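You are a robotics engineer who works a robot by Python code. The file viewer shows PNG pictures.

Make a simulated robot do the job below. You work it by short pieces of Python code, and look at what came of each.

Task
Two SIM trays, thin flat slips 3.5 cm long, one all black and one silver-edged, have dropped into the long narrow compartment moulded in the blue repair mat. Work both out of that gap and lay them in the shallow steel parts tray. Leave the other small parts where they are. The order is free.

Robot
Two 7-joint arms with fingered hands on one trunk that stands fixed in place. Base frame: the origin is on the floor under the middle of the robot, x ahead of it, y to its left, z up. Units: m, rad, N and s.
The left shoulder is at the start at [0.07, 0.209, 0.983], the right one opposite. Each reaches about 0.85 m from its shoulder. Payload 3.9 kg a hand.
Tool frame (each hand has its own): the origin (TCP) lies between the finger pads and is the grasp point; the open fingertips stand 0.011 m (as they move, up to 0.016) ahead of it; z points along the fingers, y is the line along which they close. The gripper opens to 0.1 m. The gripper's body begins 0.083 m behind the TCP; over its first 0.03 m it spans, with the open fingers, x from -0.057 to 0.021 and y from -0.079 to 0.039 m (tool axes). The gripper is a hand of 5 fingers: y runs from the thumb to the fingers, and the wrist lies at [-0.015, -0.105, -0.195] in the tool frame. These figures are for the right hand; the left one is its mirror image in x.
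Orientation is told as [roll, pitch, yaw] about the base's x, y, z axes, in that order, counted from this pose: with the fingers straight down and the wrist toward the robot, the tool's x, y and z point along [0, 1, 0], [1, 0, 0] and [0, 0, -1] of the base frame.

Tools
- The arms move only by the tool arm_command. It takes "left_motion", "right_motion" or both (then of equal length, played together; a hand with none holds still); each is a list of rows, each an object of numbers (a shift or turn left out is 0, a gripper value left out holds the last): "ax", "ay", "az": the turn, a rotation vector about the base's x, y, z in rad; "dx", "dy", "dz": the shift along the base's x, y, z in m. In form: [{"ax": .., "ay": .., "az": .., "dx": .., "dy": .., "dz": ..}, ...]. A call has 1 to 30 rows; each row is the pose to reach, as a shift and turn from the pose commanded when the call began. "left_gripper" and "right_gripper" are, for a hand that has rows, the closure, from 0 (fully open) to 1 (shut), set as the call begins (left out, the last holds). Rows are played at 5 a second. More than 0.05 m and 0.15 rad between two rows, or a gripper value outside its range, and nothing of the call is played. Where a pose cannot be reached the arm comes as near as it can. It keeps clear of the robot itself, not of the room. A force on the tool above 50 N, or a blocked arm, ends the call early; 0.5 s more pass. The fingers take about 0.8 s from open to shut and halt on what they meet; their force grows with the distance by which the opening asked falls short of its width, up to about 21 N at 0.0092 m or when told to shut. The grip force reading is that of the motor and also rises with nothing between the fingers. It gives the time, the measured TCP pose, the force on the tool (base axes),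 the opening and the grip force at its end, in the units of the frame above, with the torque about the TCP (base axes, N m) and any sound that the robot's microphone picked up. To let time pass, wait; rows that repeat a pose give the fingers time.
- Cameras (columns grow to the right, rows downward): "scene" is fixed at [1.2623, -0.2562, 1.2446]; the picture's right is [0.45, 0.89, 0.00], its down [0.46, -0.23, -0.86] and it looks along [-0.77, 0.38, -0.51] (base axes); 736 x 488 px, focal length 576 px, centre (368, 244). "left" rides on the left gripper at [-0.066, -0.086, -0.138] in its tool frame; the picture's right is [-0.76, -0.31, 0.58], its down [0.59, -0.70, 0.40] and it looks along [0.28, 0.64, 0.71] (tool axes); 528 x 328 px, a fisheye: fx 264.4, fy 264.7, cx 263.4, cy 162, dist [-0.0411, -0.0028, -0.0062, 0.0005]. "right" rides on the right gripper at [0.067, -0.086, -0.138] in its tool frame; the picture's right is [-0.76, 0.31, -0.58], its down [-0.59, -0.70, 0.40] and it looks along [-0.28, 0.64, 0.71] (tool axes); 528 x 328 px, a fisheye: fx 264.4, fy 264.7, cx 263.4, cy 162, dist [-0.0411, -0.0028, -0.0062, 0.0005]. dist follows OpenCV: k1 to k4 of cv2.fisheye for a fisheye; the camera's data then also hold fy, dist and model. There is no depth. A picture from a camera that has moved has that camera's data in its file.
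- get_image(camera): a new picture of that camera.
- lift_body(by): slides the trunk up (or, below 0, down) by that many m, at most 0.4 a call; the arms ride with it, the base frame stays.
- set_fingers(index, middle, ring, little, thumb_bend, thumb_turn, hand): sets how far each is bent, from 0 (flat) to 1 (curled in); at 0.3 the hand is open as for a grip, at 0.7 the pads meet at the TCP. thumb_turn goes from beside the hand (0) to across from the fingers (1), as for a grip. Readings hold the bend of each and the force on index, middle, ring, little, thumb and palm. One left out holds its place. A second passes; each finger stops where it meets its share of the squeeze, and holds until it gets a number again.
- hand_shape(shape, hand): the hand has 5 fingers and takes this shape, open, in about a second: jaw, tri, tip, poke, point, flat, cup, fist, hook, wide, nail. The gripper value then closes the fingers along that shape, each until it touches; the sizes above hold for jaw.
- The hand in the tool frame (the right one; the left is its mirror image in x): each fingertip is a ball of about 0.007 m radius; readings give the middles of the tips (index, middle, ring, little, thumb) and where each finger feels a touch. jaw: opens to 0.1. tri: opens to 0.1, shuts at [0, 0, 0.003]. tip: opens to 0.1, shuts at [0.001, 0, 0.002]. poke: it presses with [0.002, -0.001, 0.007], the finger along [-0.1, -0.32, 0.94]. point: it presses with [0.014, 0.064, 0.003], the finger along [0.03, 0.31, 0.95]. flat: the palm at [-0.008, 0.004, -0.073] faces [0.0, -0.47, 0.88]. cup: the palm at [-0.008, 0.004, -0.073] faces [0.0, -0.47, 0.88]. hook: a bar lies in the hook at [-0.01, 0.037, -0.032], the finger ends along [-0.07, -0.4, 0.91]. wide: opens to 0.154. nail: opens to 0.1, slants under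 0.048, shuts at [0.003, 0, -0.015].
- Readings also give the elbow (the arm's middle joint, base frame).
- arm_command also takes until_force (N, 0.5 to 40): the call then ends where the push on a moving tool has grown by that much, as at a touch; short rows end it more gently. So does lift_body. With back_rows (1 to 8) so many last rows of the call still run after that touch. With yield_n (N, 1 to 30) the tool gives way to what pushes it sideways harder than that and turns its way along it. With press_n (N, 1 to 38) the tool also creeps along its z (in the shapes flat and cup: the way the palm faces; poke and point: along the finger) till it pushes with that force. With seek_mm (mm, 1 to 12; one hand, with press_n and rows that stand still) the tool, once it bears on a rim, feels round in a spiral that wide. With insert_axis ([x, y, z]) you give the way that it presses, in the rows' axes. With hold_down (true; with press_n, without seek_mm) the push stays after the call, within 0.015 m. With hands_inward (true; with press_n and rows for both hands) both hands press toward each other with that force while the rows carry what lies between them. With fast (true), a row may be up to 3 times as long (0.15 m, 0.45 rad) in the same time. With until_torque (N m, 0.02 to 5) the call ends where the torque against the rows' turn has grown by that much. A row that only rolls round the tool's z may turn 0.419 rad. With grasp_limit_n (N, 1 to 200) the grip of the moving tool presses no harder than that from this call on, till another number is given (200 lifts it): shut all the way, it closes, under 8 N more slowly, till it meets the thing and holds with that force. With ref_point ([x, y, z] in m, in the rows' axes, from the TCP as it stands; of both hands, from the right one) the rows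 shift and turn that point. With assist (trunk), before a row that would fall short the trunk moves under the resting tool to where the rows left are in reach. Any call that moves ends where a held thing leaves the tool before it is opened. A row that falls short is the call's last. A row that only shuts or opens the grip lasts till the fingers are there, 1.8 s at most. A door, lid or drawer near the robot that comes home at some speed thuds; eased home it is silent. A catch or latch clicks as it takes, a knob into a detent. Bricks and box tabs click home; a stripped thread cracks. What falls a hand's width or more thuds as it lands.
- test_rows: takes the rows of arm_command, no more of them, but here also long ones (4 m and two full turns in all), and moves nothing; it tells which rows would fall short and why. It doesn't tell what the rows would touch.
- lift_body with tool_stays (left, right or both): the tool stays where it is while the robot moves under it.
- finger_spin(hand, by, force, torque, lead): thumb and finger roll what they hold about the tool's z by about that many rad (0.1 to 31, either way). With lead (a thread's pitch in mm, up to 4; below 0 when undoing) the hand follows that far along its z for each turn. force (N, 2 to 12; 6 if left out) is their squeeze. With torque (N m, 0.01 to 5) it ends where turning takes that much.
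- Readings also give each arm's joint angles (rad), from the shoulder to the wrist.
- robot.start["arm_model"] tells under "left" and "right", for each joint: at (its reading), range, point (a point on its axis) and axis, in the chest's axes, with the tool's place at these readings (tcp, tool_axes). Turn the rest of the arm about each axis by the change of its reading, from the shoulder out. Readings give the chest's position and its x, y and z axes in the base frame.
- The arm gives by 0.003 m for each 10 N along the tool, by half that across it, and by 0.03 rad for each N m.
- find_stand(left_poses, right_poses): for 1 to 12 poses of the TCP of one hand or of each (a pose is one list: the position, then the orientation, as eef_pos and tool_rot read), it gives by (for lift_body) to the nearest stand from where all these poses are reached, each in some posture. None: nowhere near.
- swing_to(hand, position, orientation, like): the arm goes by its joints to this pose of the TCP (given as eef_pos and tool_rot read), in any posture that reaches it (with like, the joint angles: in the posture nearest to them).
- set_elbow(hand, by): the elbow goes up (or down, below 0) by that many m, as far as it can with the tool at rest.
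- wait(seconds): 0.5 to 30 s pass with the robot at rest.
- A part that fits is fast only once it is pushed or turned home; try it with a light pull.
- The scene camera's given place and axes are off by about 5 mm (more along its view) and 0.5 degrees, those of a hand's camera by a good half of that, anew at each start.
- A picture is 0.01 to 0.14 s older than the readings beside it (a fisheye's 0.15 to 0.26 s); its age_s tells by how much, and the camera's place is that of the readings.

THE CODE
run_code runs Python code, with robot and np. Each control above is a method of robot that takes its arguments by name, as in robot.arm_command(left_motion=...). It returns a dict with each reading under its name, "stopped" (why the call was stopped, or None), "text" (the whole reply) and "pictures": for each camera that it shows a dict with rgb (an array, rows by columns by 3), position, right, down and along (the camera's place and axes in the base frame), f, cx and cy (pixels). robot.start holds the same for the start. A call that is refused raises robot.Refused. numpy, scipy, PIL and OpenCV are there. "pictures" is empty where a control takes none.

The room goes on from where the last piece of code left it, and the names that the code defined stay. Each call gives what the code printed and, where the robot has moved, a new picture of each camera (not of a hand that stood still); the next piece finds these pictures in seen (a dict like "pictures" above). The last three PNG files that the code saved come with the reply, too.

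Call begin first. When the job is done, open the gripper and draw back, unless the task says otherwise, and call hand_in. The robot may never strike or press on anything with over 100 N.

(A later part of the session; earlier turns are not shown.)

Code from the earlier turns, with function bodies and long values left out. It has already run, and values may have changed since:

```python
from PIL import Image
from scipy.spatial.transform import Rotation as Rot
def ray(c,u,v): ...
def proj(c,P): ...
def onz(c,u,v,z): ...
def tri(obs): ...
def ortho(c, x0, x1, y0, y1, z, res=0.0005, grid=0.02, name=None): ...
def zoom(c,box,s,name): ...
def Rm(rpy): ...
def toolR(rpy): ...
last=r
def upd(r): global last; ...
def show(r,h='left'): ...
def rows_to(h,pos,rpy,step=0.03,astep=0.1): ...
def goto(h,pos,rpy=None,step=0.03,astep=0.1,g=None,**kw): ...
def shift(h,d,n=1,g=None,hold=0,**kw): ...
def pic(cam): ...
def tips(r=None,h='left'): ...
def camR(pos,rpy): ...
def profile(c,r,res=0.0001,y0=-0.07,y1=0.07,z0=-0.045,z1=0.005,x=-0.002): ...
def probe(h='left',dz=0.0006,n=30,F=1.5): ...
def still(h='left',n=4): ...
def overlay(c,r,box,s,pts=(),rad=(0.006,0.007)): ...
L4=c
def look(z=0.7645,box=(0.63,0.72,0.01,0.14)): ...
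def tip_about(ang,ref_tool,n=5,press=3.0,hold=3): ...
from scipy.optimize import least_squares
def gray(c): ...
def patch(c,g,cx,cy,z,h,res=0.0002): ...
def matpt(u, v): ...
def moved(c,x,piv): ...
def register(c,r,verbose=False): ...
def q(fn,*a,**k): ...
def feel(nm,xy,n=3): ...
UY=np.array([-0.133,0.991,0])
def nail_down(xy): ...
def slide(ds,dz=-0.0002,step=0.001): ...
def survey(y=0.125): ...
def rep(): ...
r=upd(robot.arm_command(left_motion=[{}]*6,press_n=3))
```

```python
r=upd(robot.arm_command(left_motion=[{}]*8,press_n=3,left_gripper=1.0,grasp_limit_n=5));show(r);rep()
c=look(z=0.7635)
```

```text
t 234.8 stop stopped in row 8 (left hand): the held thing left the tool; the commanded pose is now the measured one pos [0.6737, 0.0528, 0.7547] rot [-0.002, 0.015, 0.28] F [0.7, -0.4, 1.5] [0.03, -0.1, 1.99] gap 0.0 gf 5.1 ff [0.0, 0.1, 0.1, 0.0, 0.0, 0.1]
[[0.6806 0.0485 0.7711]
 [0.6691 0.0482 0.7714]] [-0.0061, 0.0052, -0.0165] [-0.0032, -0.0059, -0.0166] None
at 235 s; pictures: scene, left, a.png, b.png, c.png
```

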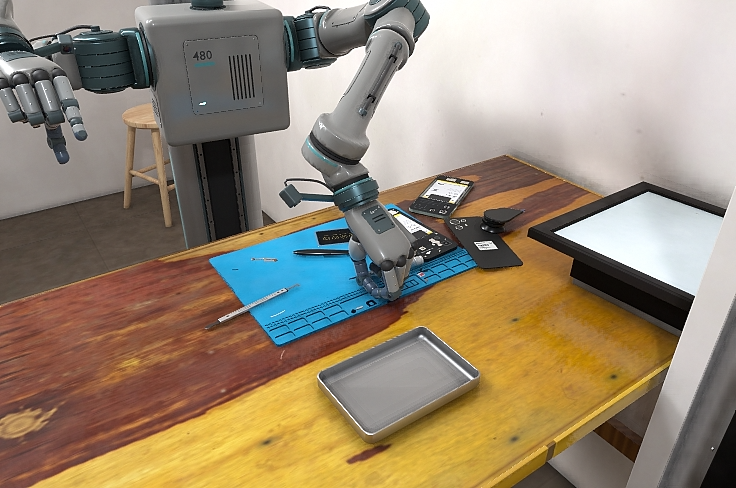

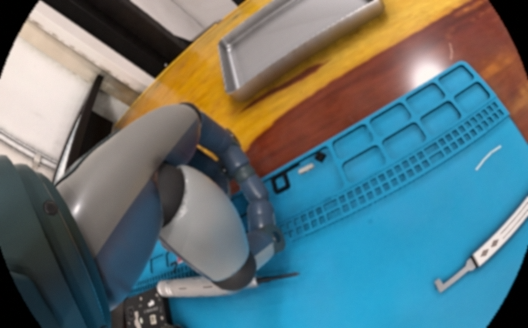

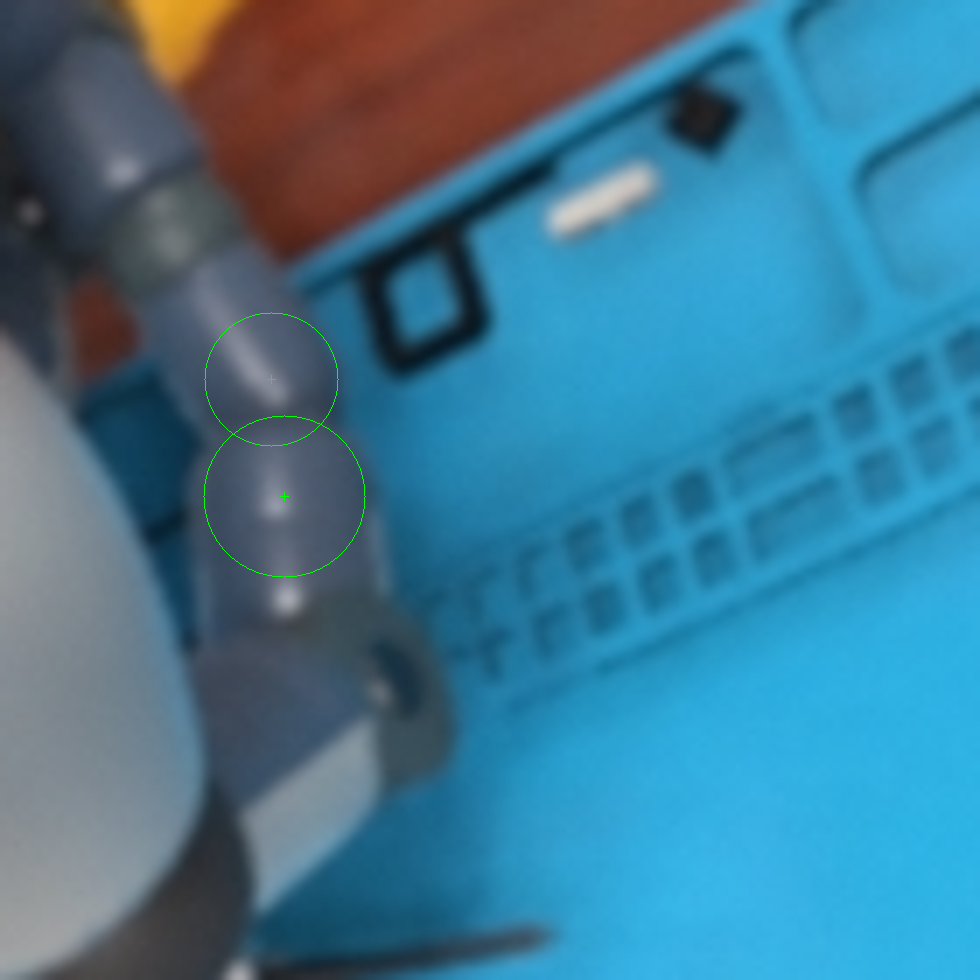

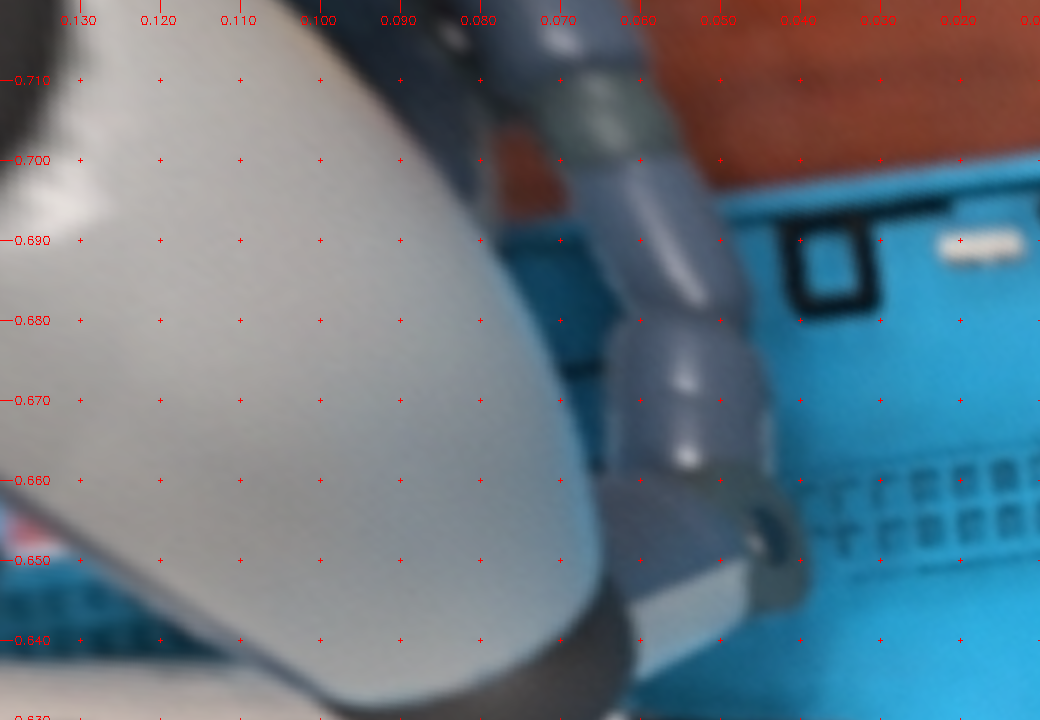

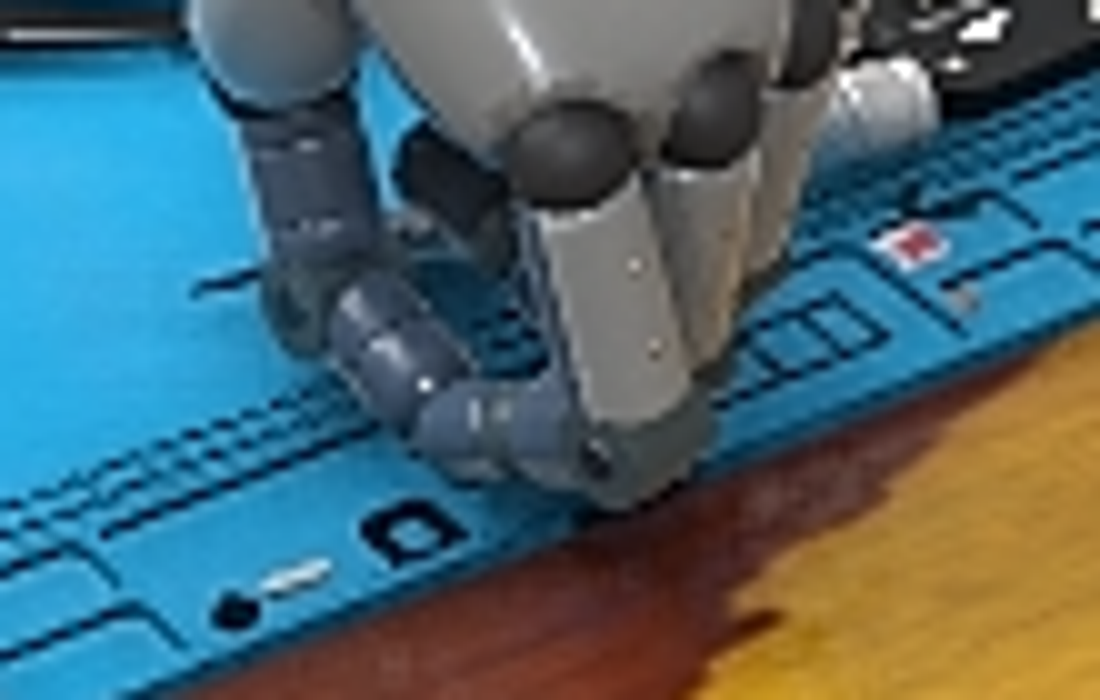

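```python
r=shift('left',[0,0,0.006],n=4)
c=survey()
AM=robot.start['arm_model']
def fk(h,qv,chest=None):
    m=AM[h];R=np.eye(3);t=np.zeros(3);pts=[]
    for i in range(7):
        a=np.array(m['axis'][i]);a=a/np.linalg.norm(a);p0=np.array(m['point'][i])
        pts.append(R@p0+t)
        Ri=Rot.from_rotvec(a*(qv[i]-m['at'][i])).as_matrix()
        t=t+R@(p0-Ri@p0);R=R@Ri
    ch=np.array(last['chest position'] if chest is None else chest)
    return R@np.array(m['tcp'])+t+ch,R@np.array(m['tool_axes']).T,np.array(pts)+ch
pp,RR,_=fk('left',last['left_joint angles']);print(pp,last['left_eef_pos'],Rot.from_matrix(RR@toolR(last['left_tool_rot']).T).as_rotvec())
def ik(h,pos,rpy,q0,chest=None,w=0.002):
    lo,hi=np.array(AM[h]['range']).T;Rt=toolR(rpy) if len(np.shape(rpy))==1 else rpy
    q0=np.clip(q0,lo+0.02,hi-0.02)
    def f(qv):
        p_,R_,_=fk(h,qv,chest);return np.r_[p_-pos,0.2*Rot.from_matrix(R_@Rt.T).as_rotvec(),w*0.1*(qv-q0)]
    s=least_squares(f,q0,bounds=(lo+0.01,hi-0.01),max_nfev=80);return s.x,np.linalg.norm(f(s.x)[:6])
rng=np.random.default_rng(0)
def sols(h,pos,rpy,n=25,chest=None):
    lo,hi=np.array(AM[h]['range']).T;o=[]
    for k in range(n):
        qv,e=ik(h,np.array(pos),rpy,rng.uniform(lo,hi),chest)
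        if e<0.001:o.append(qv)
    o.sort(key=lambda a:(a[5]>0,a[2]))
    for qv in o:print(qv.round(2),'elbow',fk(h,qv,chest)[2][3].round(2))
    return o
print('left');o=sols('left',[0.67,0.055,0.756],[0.05,0,-1.40])
```

```text
t 235.9 stop None pos [0.6742, 0.0545, 0.7607] rot [-0.002, 0.015, 0.28] F [-0.1, -0.4, -0.1] None gap 0.0 gf 5.3 ff [0.0, 0.0, 0.0, 0.1, 0.0, 0.0]
[0.67270796 0.12420027 0.79598946] [0.6723, 0.1242, 0.7941] [-0.00131567 -0.00150978 -0.00415218]
left
[ 1.99 -0.02  0.15  0.89  0.91 -1.15 -1.34] elbow [0.35 0.2  1.08]
[ 1.94  0.15  0.49  0.89  0.43 -1.09 -1.19] elbow [0.35 0.24 1.06]
[ 1.69  0.37  1.19  0.89 -0.37 -1.18 -0.84] elbow [0.35 0.29 1.01]
[ 1.65  0.38  1.28  0.89 -0.46 -1.21 -0.8 ] elbow [0.35 0.29 1.  ]
[ 1.57  0.39  1.45  0.89 -0.6  -1.27 -0.74] elbow [0.35 0.29 0.98]
[ 1.46  0.39  1.7   0.89 -0.8  -1.37 -0.65] elbow [0.35 0.29 0.96]
[ 1.36  0.37  1.92  0.89 -0.97 -1.46 -0.59] elbow [0.34 0.29 0.93]
[ 1.17  0.26  2.38  0.89 -1.29 -1.7  -0.5 ] elbow [0.34 0.26 0.89]
[ 1.12 -0.37 -2.56  0.89 -0.81  2.17  0.93] elbow [0.33 0.12 0.89]
[ 1.9  -0.39 -0.64  0.89 -2.11  1.51  0.85] elbow [0.34 0.11 1.05]
[ 1.9  -0.39 -0.64  0.89 -2.11  1.51  0.85] elbow [0.34 0.11 1.05]
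[ 1.98 -0.23 -0.26  0.89 -2.42  1.32  0.97] elbow [0.34 0.15 1.07]
[ 1.99 -0.02  0.14  0.89 -2.85  1.16  1.16] elbow [0.34 0.2  1.08]
[1.88 0.23 0.68 0.89 2.75 1.08 1.46] elbow [0.35 0.26 1.05]
[1.82 0.29 0.86 0.89 2.52 1.1  1.55] elbow [0.35 0.27 1.04]
[1.79 0.31 0.94 0.89 2.42 1.12 1.58] elbow [0.35 0.27 1.03]
[1.61 0.39 1.36 0.89 1.93 1.23 1.69] elbow [0.35 0.29 0.99]
[1.23 0.31 2.21 0.89 1.01 1.61 1.65] elbow [0.34 0.27 0.91]
[1.18 0.26 2.36 0.89 0.84 1.69 1.61] elbow [0.34 0.26 0.9 ]
[1.12 0.19 2.55 0.89 0.62 1.79 1.54] elbow [0.34 0.25 0.88]
at 239 s; pictures: scene, left, b.png
```

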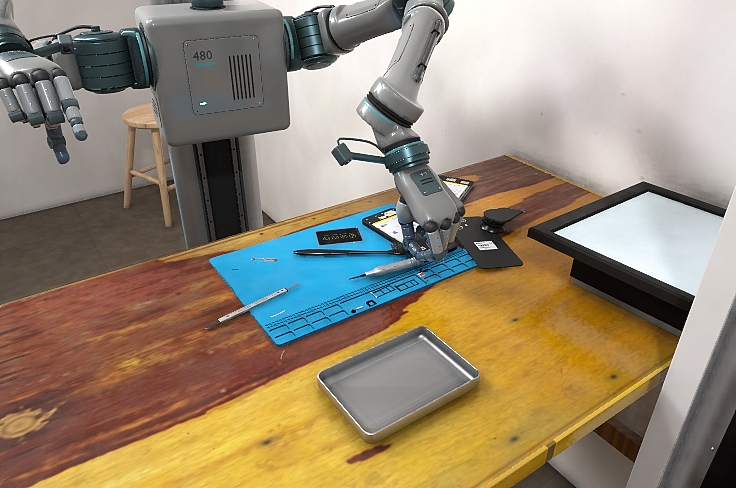

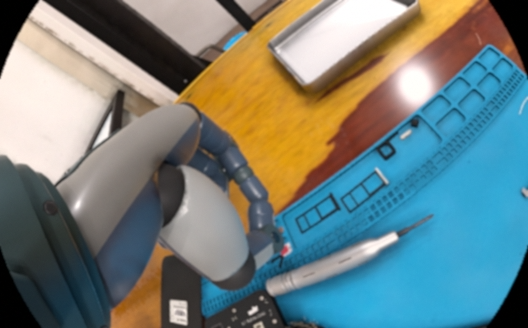

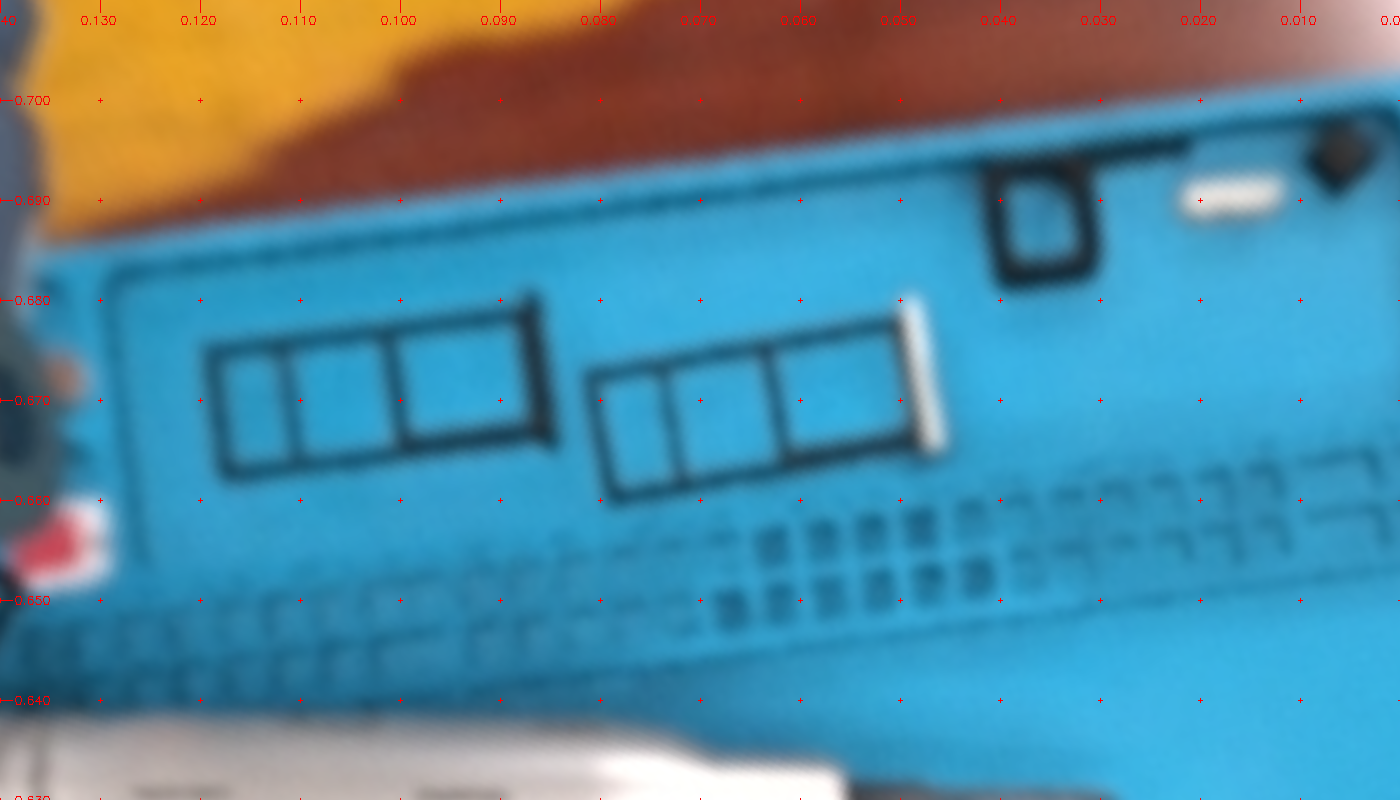

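```python
q(goto,'left',[0.65,0.12,0.90],[0,0,0.0])
q(goto,'left',[0.55,0.13,0.975],[0,0,-0.4])
r=upd(robot.hand_shape(shape='tip',hand='left'))
q(goto,'right',[0.58,-0.12,0.98],[0,-0.6,0.5])
q(goto,'right',[0.647,0.02,0.961],[0,-0.8,0.8])
q(goto,'left',[0.55,0.095,0.99],[0,0,-0.4])
os_=[]
for g in (0.80,0.92,1.0):
    r=shift('left',[0,0,0],g=g,hold=5,grasp_limit_n=3)
    c=pic('right');os_.append(profile(c,r,z0=-0.025,z1=0.015,y0=-0.05,y1=0.05));print(r['left_fingertips'])
Image.fromarray(np.vstack(os_)).save('a.png')
```

```text
t 249.6 stop None pos [0.5516, 0.0946, 0.9876] rot [0.004, -0.003, -0.398] F [-0.3, 0.1, 0.0] [-0.14, -0.05, -0.11] gap 0.0196 gf 0.0 ff [0.0, 0.0, 0.0, 0.1, 0.0, 0.1]
[[-0.0005, 0.0165, 0.0034], [0.0077, -0.0114, -0.0332], [0.0238, -0.0155, -0.0411], [0.0328, -0.0155, -0.0485], [-0.0006, -0.0193, 0.0027]]
t 252.0 stop None pos [0.5516, 0.0946, 0.9876] rot [0.004, -0.003, -0.398] F [-0.1, -0.1, 1.0] [-0.09, 0.01, 0.05] gap 0.0074 gf 0.1 ff [0.0, 0.0, 0.1, 0.1, 0.0, 0.1]
[[-0.0016, 0.011, 0.0024], [0.0077, -0.0114, -0.0332], [0.0238, -0.0155, -0.0411], [0.0332, -0.0164, -0.0474], [0.0001, -0.0117, 0.0033]]
t 253.9 stop None pos [0.5516, 0.0946, 0.9876] rot [0.004, -0.003, -0.398] F [-0.2, -0.1, -0.3] [0.23, -0.01, 0.01] gap 0.0002 gf 2.9 ff [0.0, 0.1, 0.0, 0.0, 0.0, 0.0]
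[[-0.0026, 0.0039, 0.0009], [0.0091, -0.0126, -0.0384], [0.023, -0.0177, -0.048], [0.0319, -0.0169, -0.0558], [0.0004, -0.0068, 0.0024]]
at 254 s; pictures: scene, right, left, a.png
```

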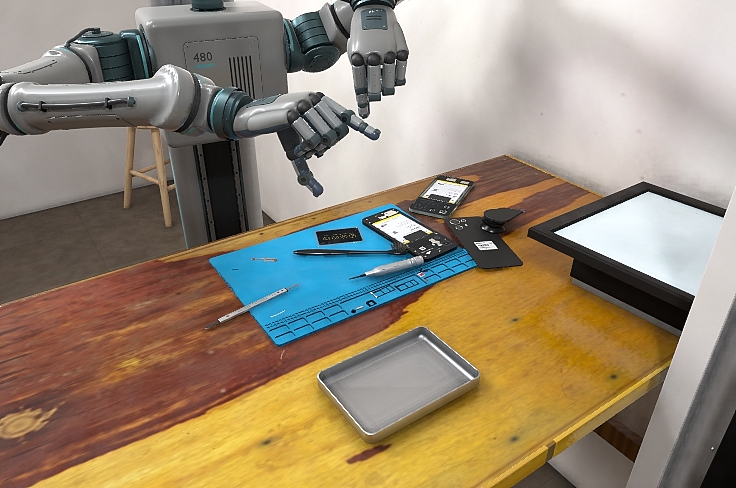

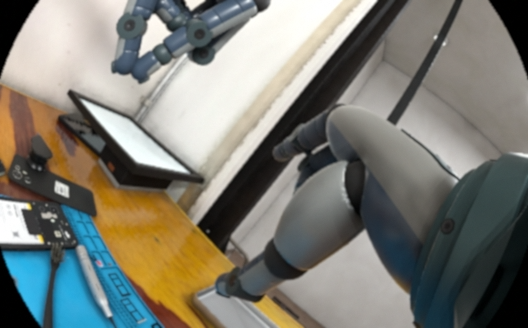

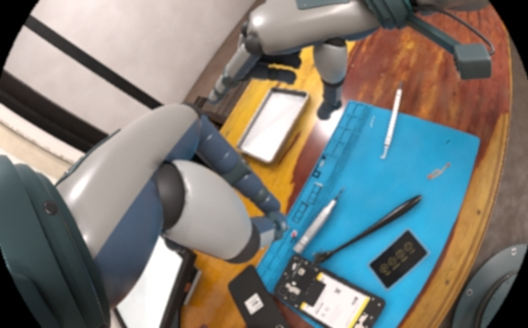

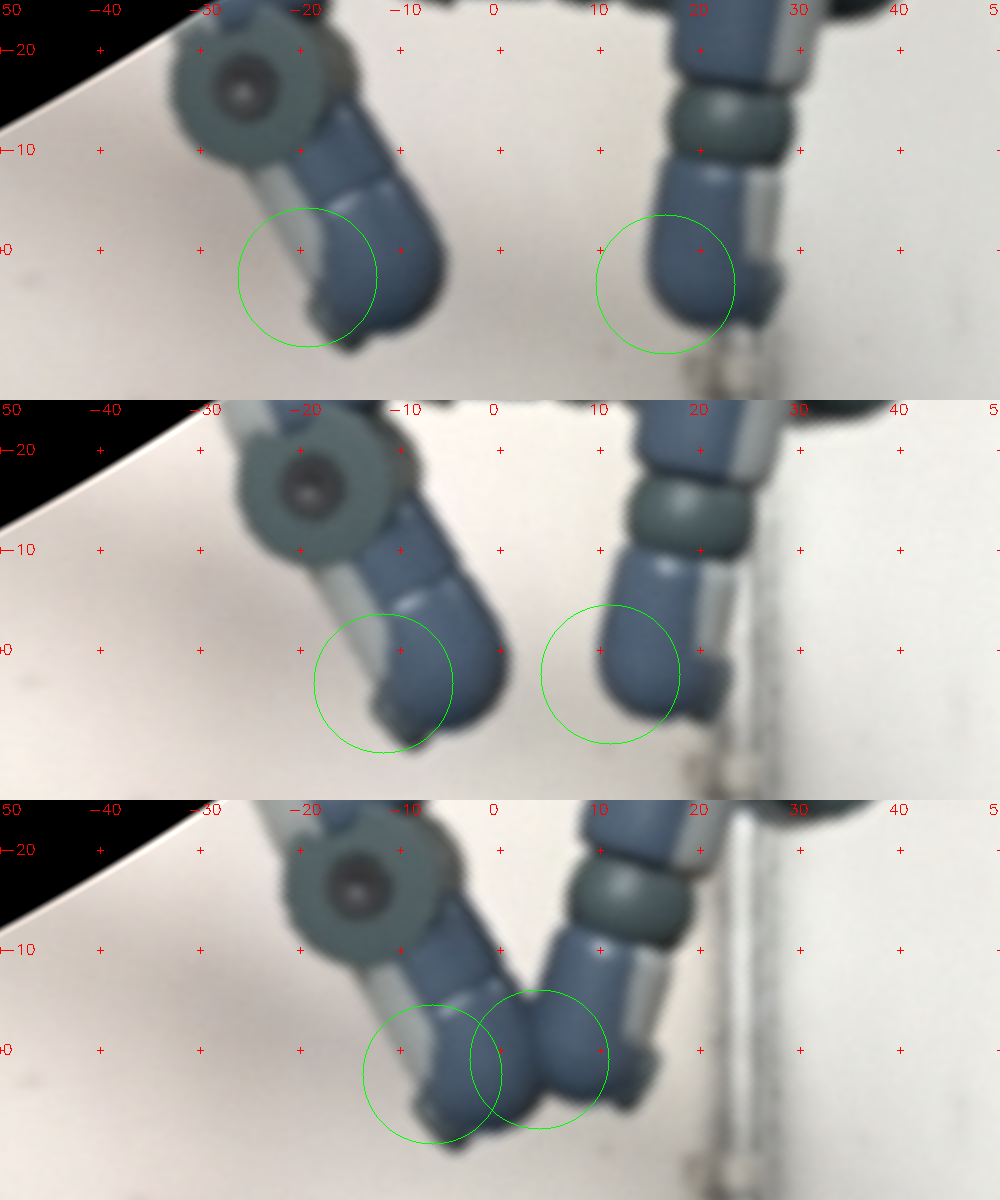

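```python
q(goto,'right',[0.58,-0.14,0.98],[0,-0.6,0.5])
q(goto,'right',[0.45,-0.33,1.0],[0,-0.5,0.2])
print(last['left_joint angles'])
q0=np.array([1.9,0.2,0.6,0.9,0.3,-1.1,-1.15])
for pos,rpy in [([0.67,0.055,0.756],[0.05,0,-1.42]),([0.67,0.055,0.756],[0.0,0,-1.42]),([0.67,0.055,0.85],[0,0,-1.0]),([0.67,0.055,0.8],[0,0,-0.5]),([0.67,0.055,0.77],[0,0,0.13]),([0.75,0.05,0.83],[0,-0.25,-0.5]),([0.82,0.03,0.77],[0,-0.4,-0.3]),([0.82,0.03,0.77],[0,-0.4,-0.0]),([0.82,0.03,0.77],[0,-0.3,-0.2]),([0.82,0.03,0.77],[0.3,-0.3,-0.7])]:
    qv,e=ik('left',np.array(pos),rpy,q0);w=fk('left',qv)[2][5]
    print(pos,rpy,qv.round(2),round(e,4),'d',np.linalg.norm(w-[0.07,0.209,0.983]).round(3),robot.find_stand(left_poses=[pos+rpy])['text'])
print(robot.test_rows(left_motion=rows_to('left',[0.83,0.03,0.78],[0,-0.3,-0.2]))['text'])
# steel tray rim corners
S7=pic('scene');zoom(S7,(300,310,500,460),6,'a.png');zoom(L4,(230,0,410,160),6,'b.png')
```

```text
[2.445, 0.766, 1.096, 1.765, 1.518, 1.26, -2.948]
[0.67, 0.055, 0.756] [0.05, 0, -1.42] [ 1.91  0.19  0.61  0.87  0.31 -1.13 -1.13] 0.0 d 0.592 by: 0.0
[0.67, 0.055, 0.756] [0.0, 0, -1.42] [ 1.86  0.17  0.62  0.77  0.34 -1.23 -1.07] 0.0 d 0.602 by: None
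[0.67, 0.055, 0.85] [0, 0, -1.0] [ 2.21  0.2   0.5   1.11  0.24 -0.92 -0.7 ] 0.0 d 0.562 by: 0.0
[0.67, 0.055, 0.8] [0, 0, -0.5] [ 2.34 -0.06  0.19  1.36  0.41 -0.45 -0.48] 0.0 d 0.523 by: 0.0
[0.67, 0.055, 0.77] [0, 0, 0.13] [ 2.35 -0.39  0.03  1.4  -0.04 -0.39  0.73] 0.0 d 0.517 by: 0.0
[0.75, 0.05, 0.83] [0, -0.25, -0.5] [ 2.18  0.05  0.3   1.12  0.44 -0.32 -0.7 ] 0.0 d 0.56 by: 0.0
[0.82, 0.03, 0.77] [0, -0.4, -0.3] [ 1.86 -0.14  0.16  0.74  0.57 -0.11 -0.67] 0.0 d 0.605 by: None
[0.82, 0.03, 0.77] [0, -0.4, -0.0] [ 1.85 -0.16  0.34  0.74  1.5   0.4  -1.83] 0.0 d 0.605 by: None
[0.82, 0.03, 0.77] [0, -0.3, -0.2] [ 1.81 -0.25 -0.07  0.59  0.27 -0.32  0.01] 0.0 d 0.615 by: None
[0.82, 0.03, 0.77] [0.3, -0.3, -0.7] [ 1.78 -0.07  0.36  0.59  0.16 -0.31 -0.77] 0.0 d 0.615 by: None
every row is in reach
left fingertips at the last pose, as now bent (base frame): [[0.833, 0.028, 0.781], [0.808, 0.044, 0.814], [0.804, 0.059, 0.821], [0.804, 0.069, 0.829], [0.824, 0.032, 0.776]]
at 258 s; pictures: scene, right, a.png, b.png
```

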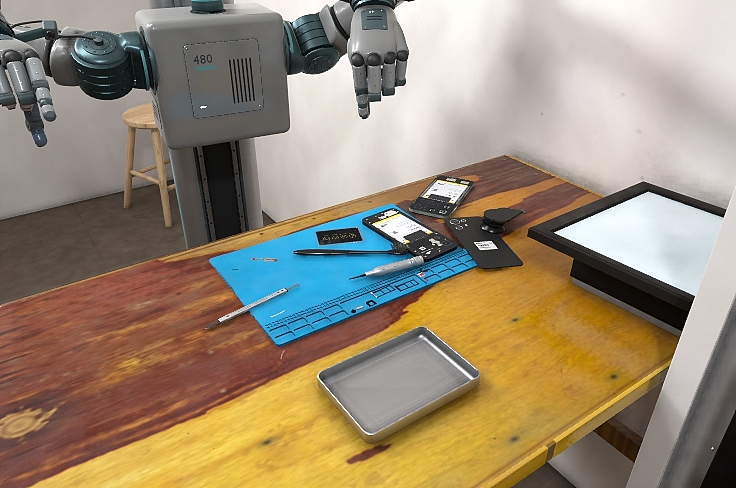

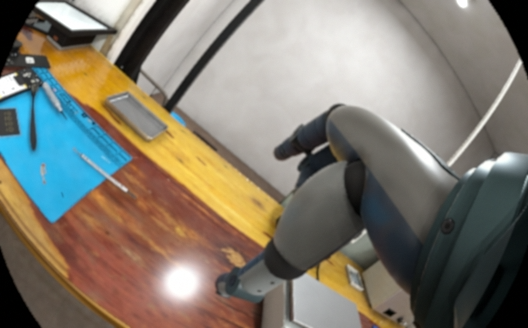

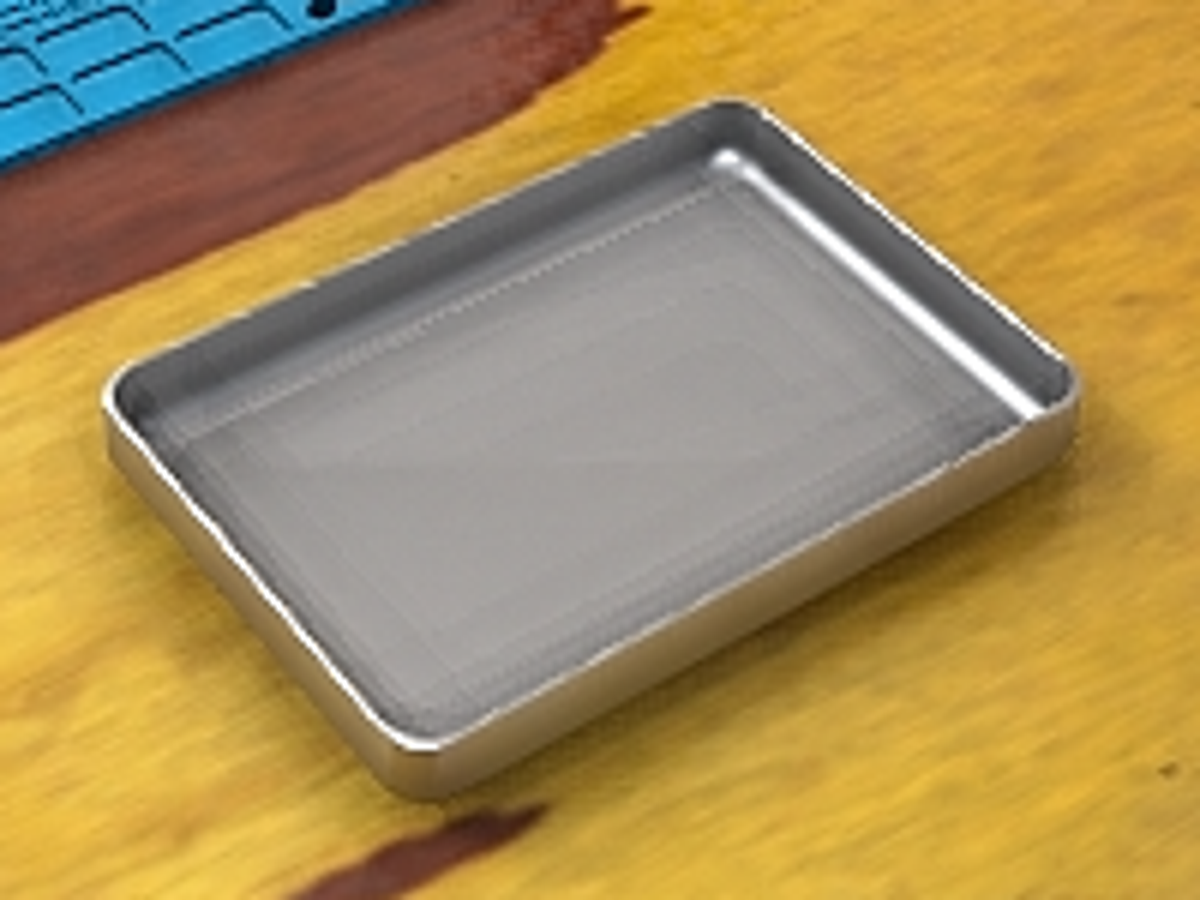

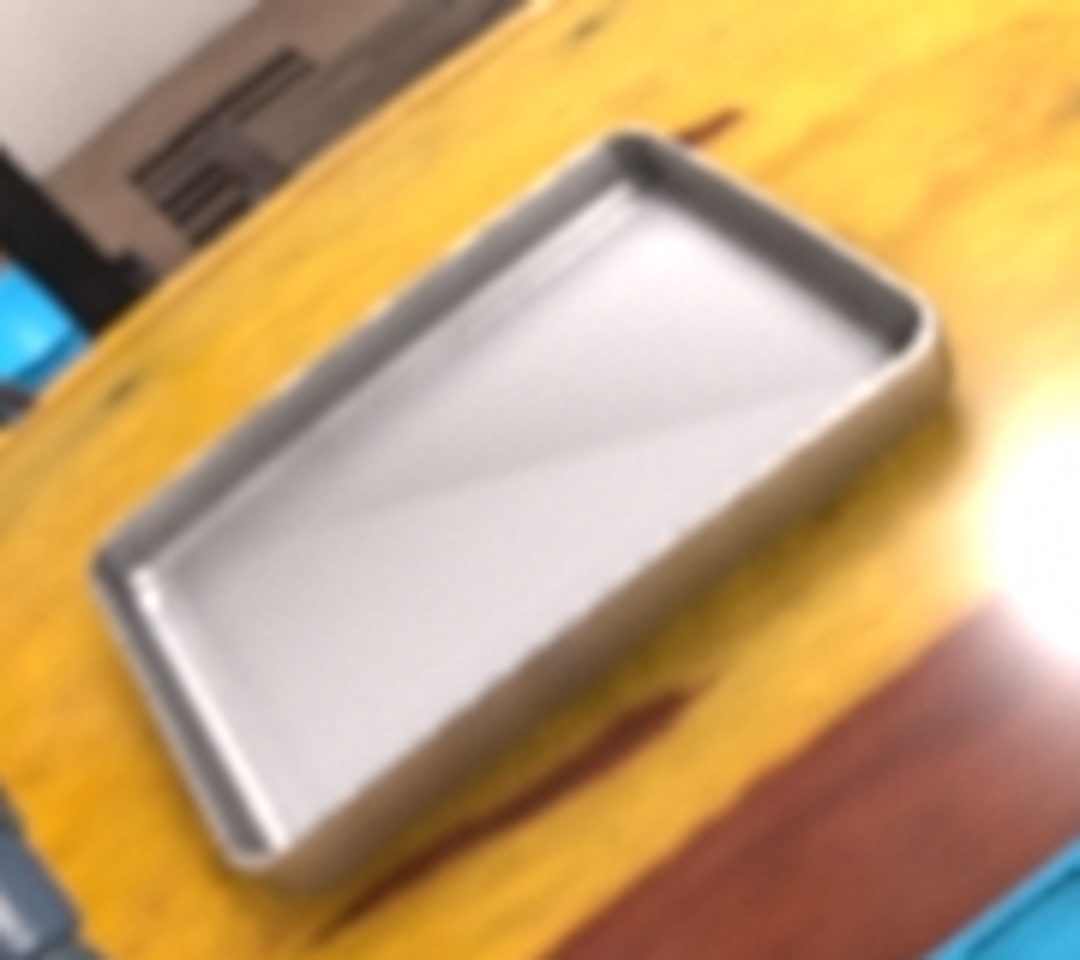

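```python
for s,l in [((728,100),(250,865)),((110,390),(930,320)),((420,750),(630,130)),((1078,385),(92,565))]:
    print(tri([(S7,300+s[0]/6-0.5,310+s[1]/6-0.5),(L4,230+l[0]/6-0.5,l[1]/6-0.5)]))
r=upd(robot.hand_shape(shape='poke',hand='left'))
q(goto,'left',[0.65,0.10,0.88],[0,0,0.13])
q(goto,'left',[0.667,0.097,0.80],[0,0,0.13],step=0.02)
# black tray: large window centre (0.6715,0.0945); push crossbar toward +y
nail_down((0.6715,0.0945))
slide([UY*0.0095,-UY*0.0015])
c=survey()
```

```text
(array([0.7746536 , 0.06333233, 0.78034688]), [array([ 0.5, -0.4]), array([ 0.9, -0.1])])
(array([ 0.79754322, -0.08701044,  0.7799162 ]), [array([ 1.1, -0.1]), array([ 1.2, -0.3])])
(array([ 0.89970406, -0.07295167,  0.77829314]), [array([ 0.5, -0.1]), array([ 0.4, -0.1])])
(array([0.87709388, 0.07960392, 0.7784009 ]), [array([ 0.3, -0.3]), array([ 0.4, -0.1])])
t 267.3 stop stopped in row 13 (left hand): the force on the tool changed by as much as was asked; the commanded pose now lies on the row's line, as far along as the tool got pos [0.6662, 0.0963, 0.7702] rot [-0.001, -0.002, 0.125] F [0.2, -0.6, -0.2] None gap 0.0002 gf 0.2 ff [0.3, 0.0, 0.0, 0.0, 0.1, 0.0]
t 270.1 stop None pos [0.664, 0.1055, 0.7701] rot [-0.001, -0.002, 0.125] F [0.2, 1.0, 0.0] None gap 0.0002 gf 0.1 ff [0.3, 0.0, 0.0, 0.1, 0.0, 0.1]
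None
at 272 s; pictures: scene, left, b.png
```

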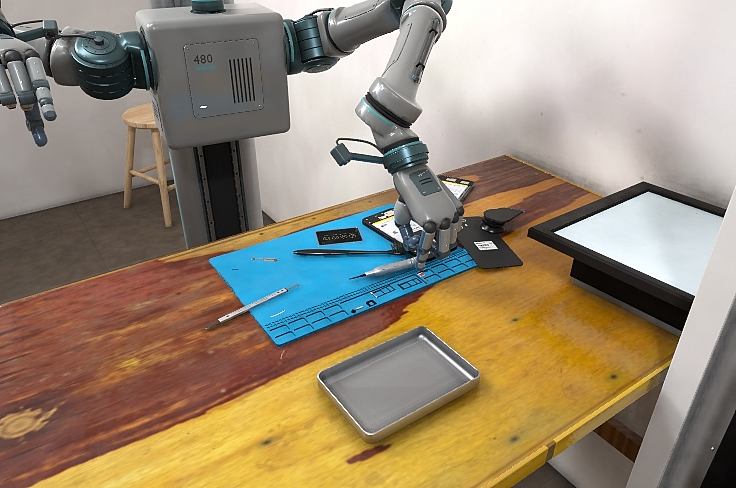

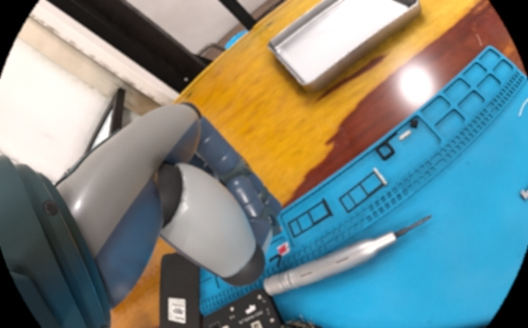

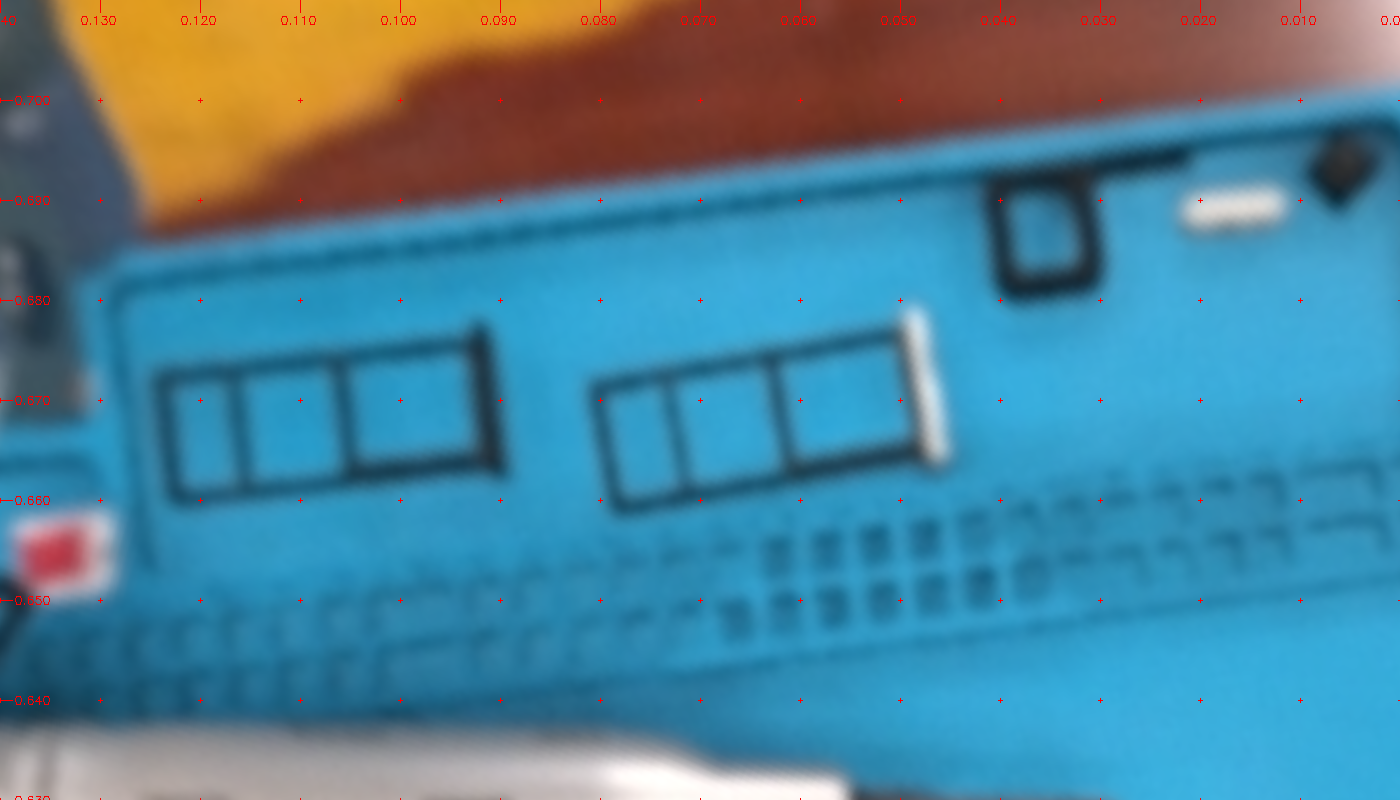

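```python
nail_down((0.6712,0.0548))
slide([np.array([-0.0008,-0.0125,0]),np.array([0,0.0015,0])])
c=survey(0.115)
```

```text
t 278.3 stop stopped in row 15 (left hand): the force on the tool changed by as much as was asked; the commanded pose now lies on the row's line, as far along as the tool got pos [0.6656, 0.0562, 0.7724] rot [0.0, 0.001, 0.128] F [-0.4, 0.0, -0.1] None gap 0.0002 gf 0.2 ff [0.3, 0.1, 0.0, 0.0, 0.0, 0.1]
t 281.6 stop None pos [0.6659, 0.045, 0.7713] rot [0.0, 0.001, 0.128] F [0.3, 0.3, 0.4] None gap 0.0002 gf 0.0 ff [0.0, 0.0, 0.1, 0.0, 0.1, 0.0]
None
at 284 s; pictures: scene, left, b.png
```

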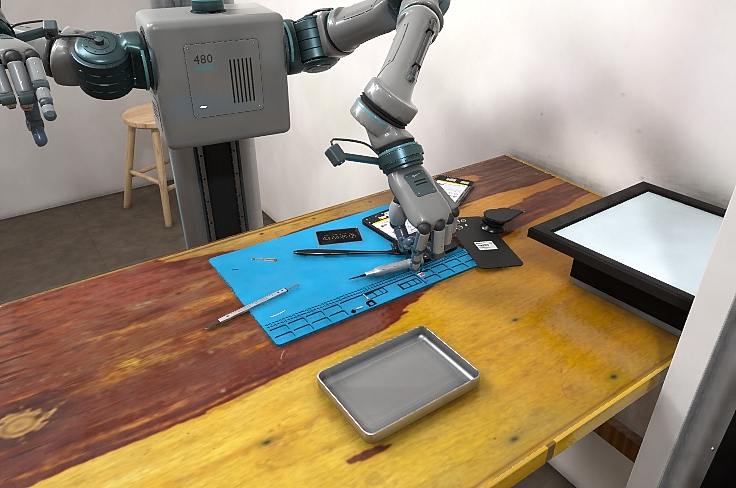

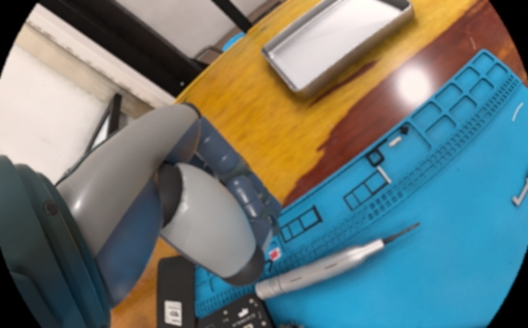

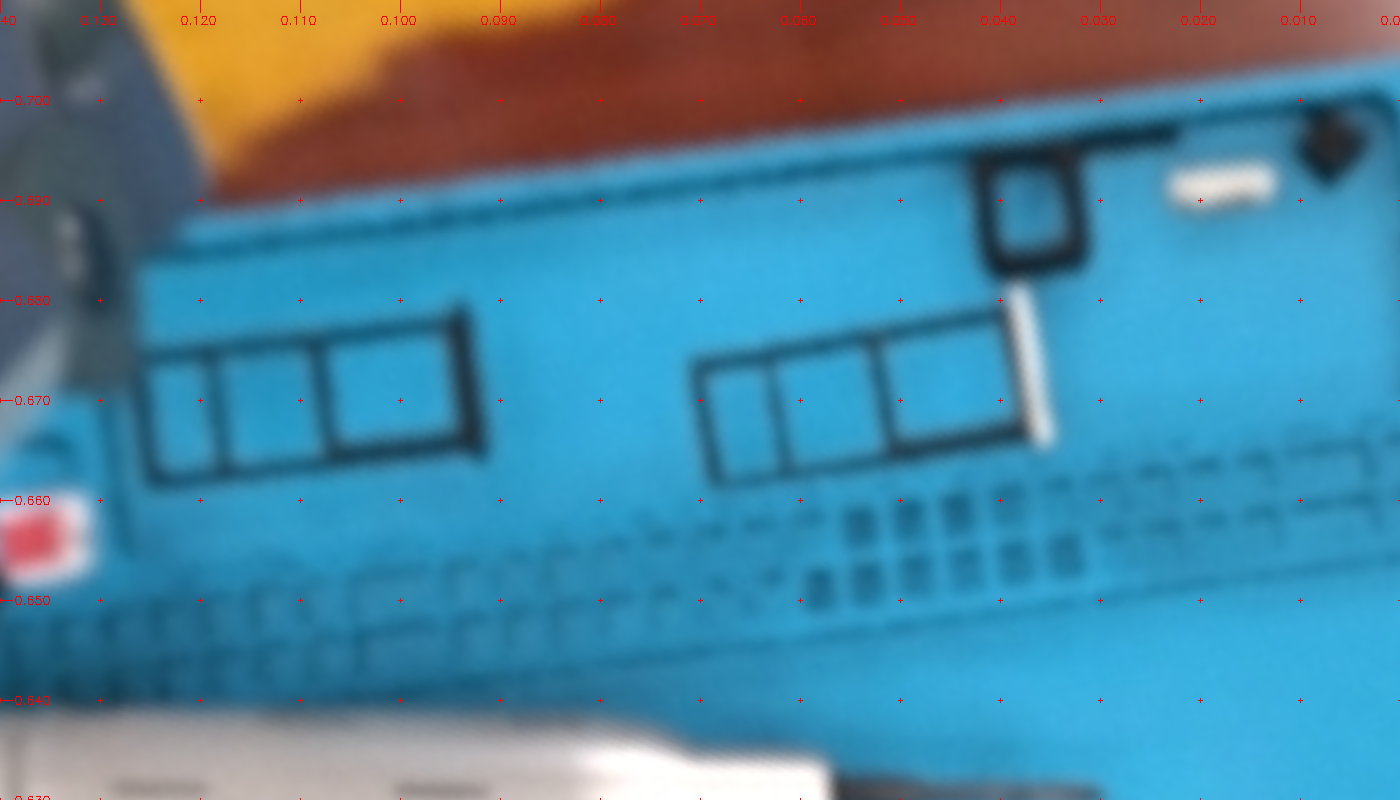

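```python
q(goto,'left',[0.65,0.13,0.90],[0,0,0.1])
q(goto,'left',[0.62,0.14,1.02],[0,0,0.0])
r=upd(robot.hand_shape(shape='nail',hand='left'))
qv,e=ik('left',np.array([0.62,0.10,1.0]),[0,0,-1.2],q0);print(qv.round(2),e)
try:
    r=upd(robot.swing_to(hand='left',position=[0.62,0.10,1.0],orientation=[0,0,-1.2],like=[float(a) for a in qv]));show(r);print(r['left_joint angles'])
except robot.Refused as e: print('refused',e)
print(robot.test_rows(left_motion=rows_to('left',[0.667,0.055,0.76],[0,0,-1.406]))['text'])
```

```text
[ 2.38  0.4   0.73  1.06  0.18 -1.42 -0.53] 8.568619742743847e-06
t 292.0 stop None pos [0.6204, 0.0999, 0.9994] rot [-0.001, -0.003, -1.204] F [0.2, -0.4, 0.4] None gap 0.1001 gf 0.1 ff [0.1, 0.1, 0.0, 0.1, 0.0, 0.0]
[2.389, 0.389, 0.707, 1.063, 0.204, -1.412, -0.548]
every row is in reach
left fingertips at the last pose, as now bent (base frame): [[0.676, 0.001, 0.761], [0.674, 0.067, 0.793], [0.687, 0.075, 0.802], [0.697, 0.076, 0.809], [0.657, 0.112, 0.758]]
at 292 s; pictures: scene, left
```

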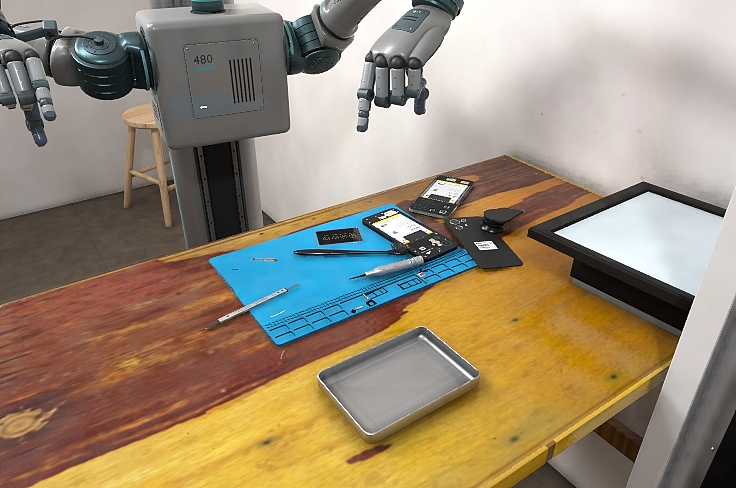

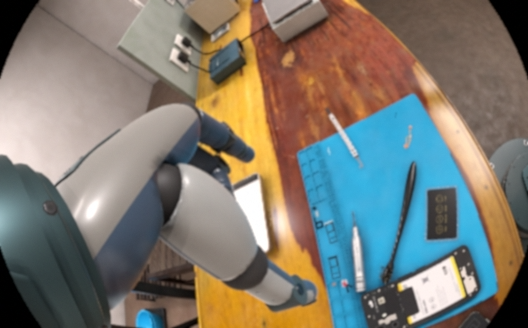

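```python
YW=-1.406
r=goto('left',[0.665,0.06,0.84],[0,0,YW],g=0.64)
r=goto('left',[0.670,0.0543,0.79],[0,0,YW],step=0.012)
r=goto('left',[0.670,0.0543,0.768],[0,0,YW],step=0.006)
r=still(n=3);rep();print(r['left_joint angles'])
c=look(z=0.7635,box=(0.62,0.72,0.0,0.14))
```

```text
t 293.7 stop None pos [0.6641, 0.0597, 0.8402] rot [-0.003, 0.005, -1.404] F [0.2, -0.1, 0.8] None gap 0.0372 gf 0.1 ff [0.0, 0.0, 0.0, 0.0, 0.1, 0.1]
t 295.1 stop None pos [0.6719, 0.0554, 0.7904] rot [0.003, -0.001, -1.402] F [0.2, 0.7, 0.9] None gap 0.0362 gf 0.0 ff [0.1, 0.0, 0.0, 0.0, 0.1, 0.0]
t 296.3 stop None pos [0.6684, 0.0541, 0.768] rot [0.003, -0.001, -1.402] F [0.1, 0.2, 0.4] None gap 0.0362 gf 0.0 ff [0.1, 0.1, 0.0, 0.0, 0.0, 0.1]
t 297.0 stop None pos [0.6682, 0.0539, 0.7681] rot [0.003, -0.001, -1.402] F [-0.3, 0.1, -0.5] [-0.23, 0.1, 0.13] gap 0.0362 gf 0.0 ff [0.1, 0.1, 0.0, 0.0, 0.1, 0.0]
[[0.6706 0.0275 0.7822]
 [0.662  0.079  0.7832]] [-0.002, 0.0264, -0.0141] [-0.0018, -0.0258, -0.0151] None
[1.864, 0.225, 0.756, 0.815, 0.164, -1.21, -0.991]
at 297 s; pictures: scene, left, a.png, b.png, c.png
```

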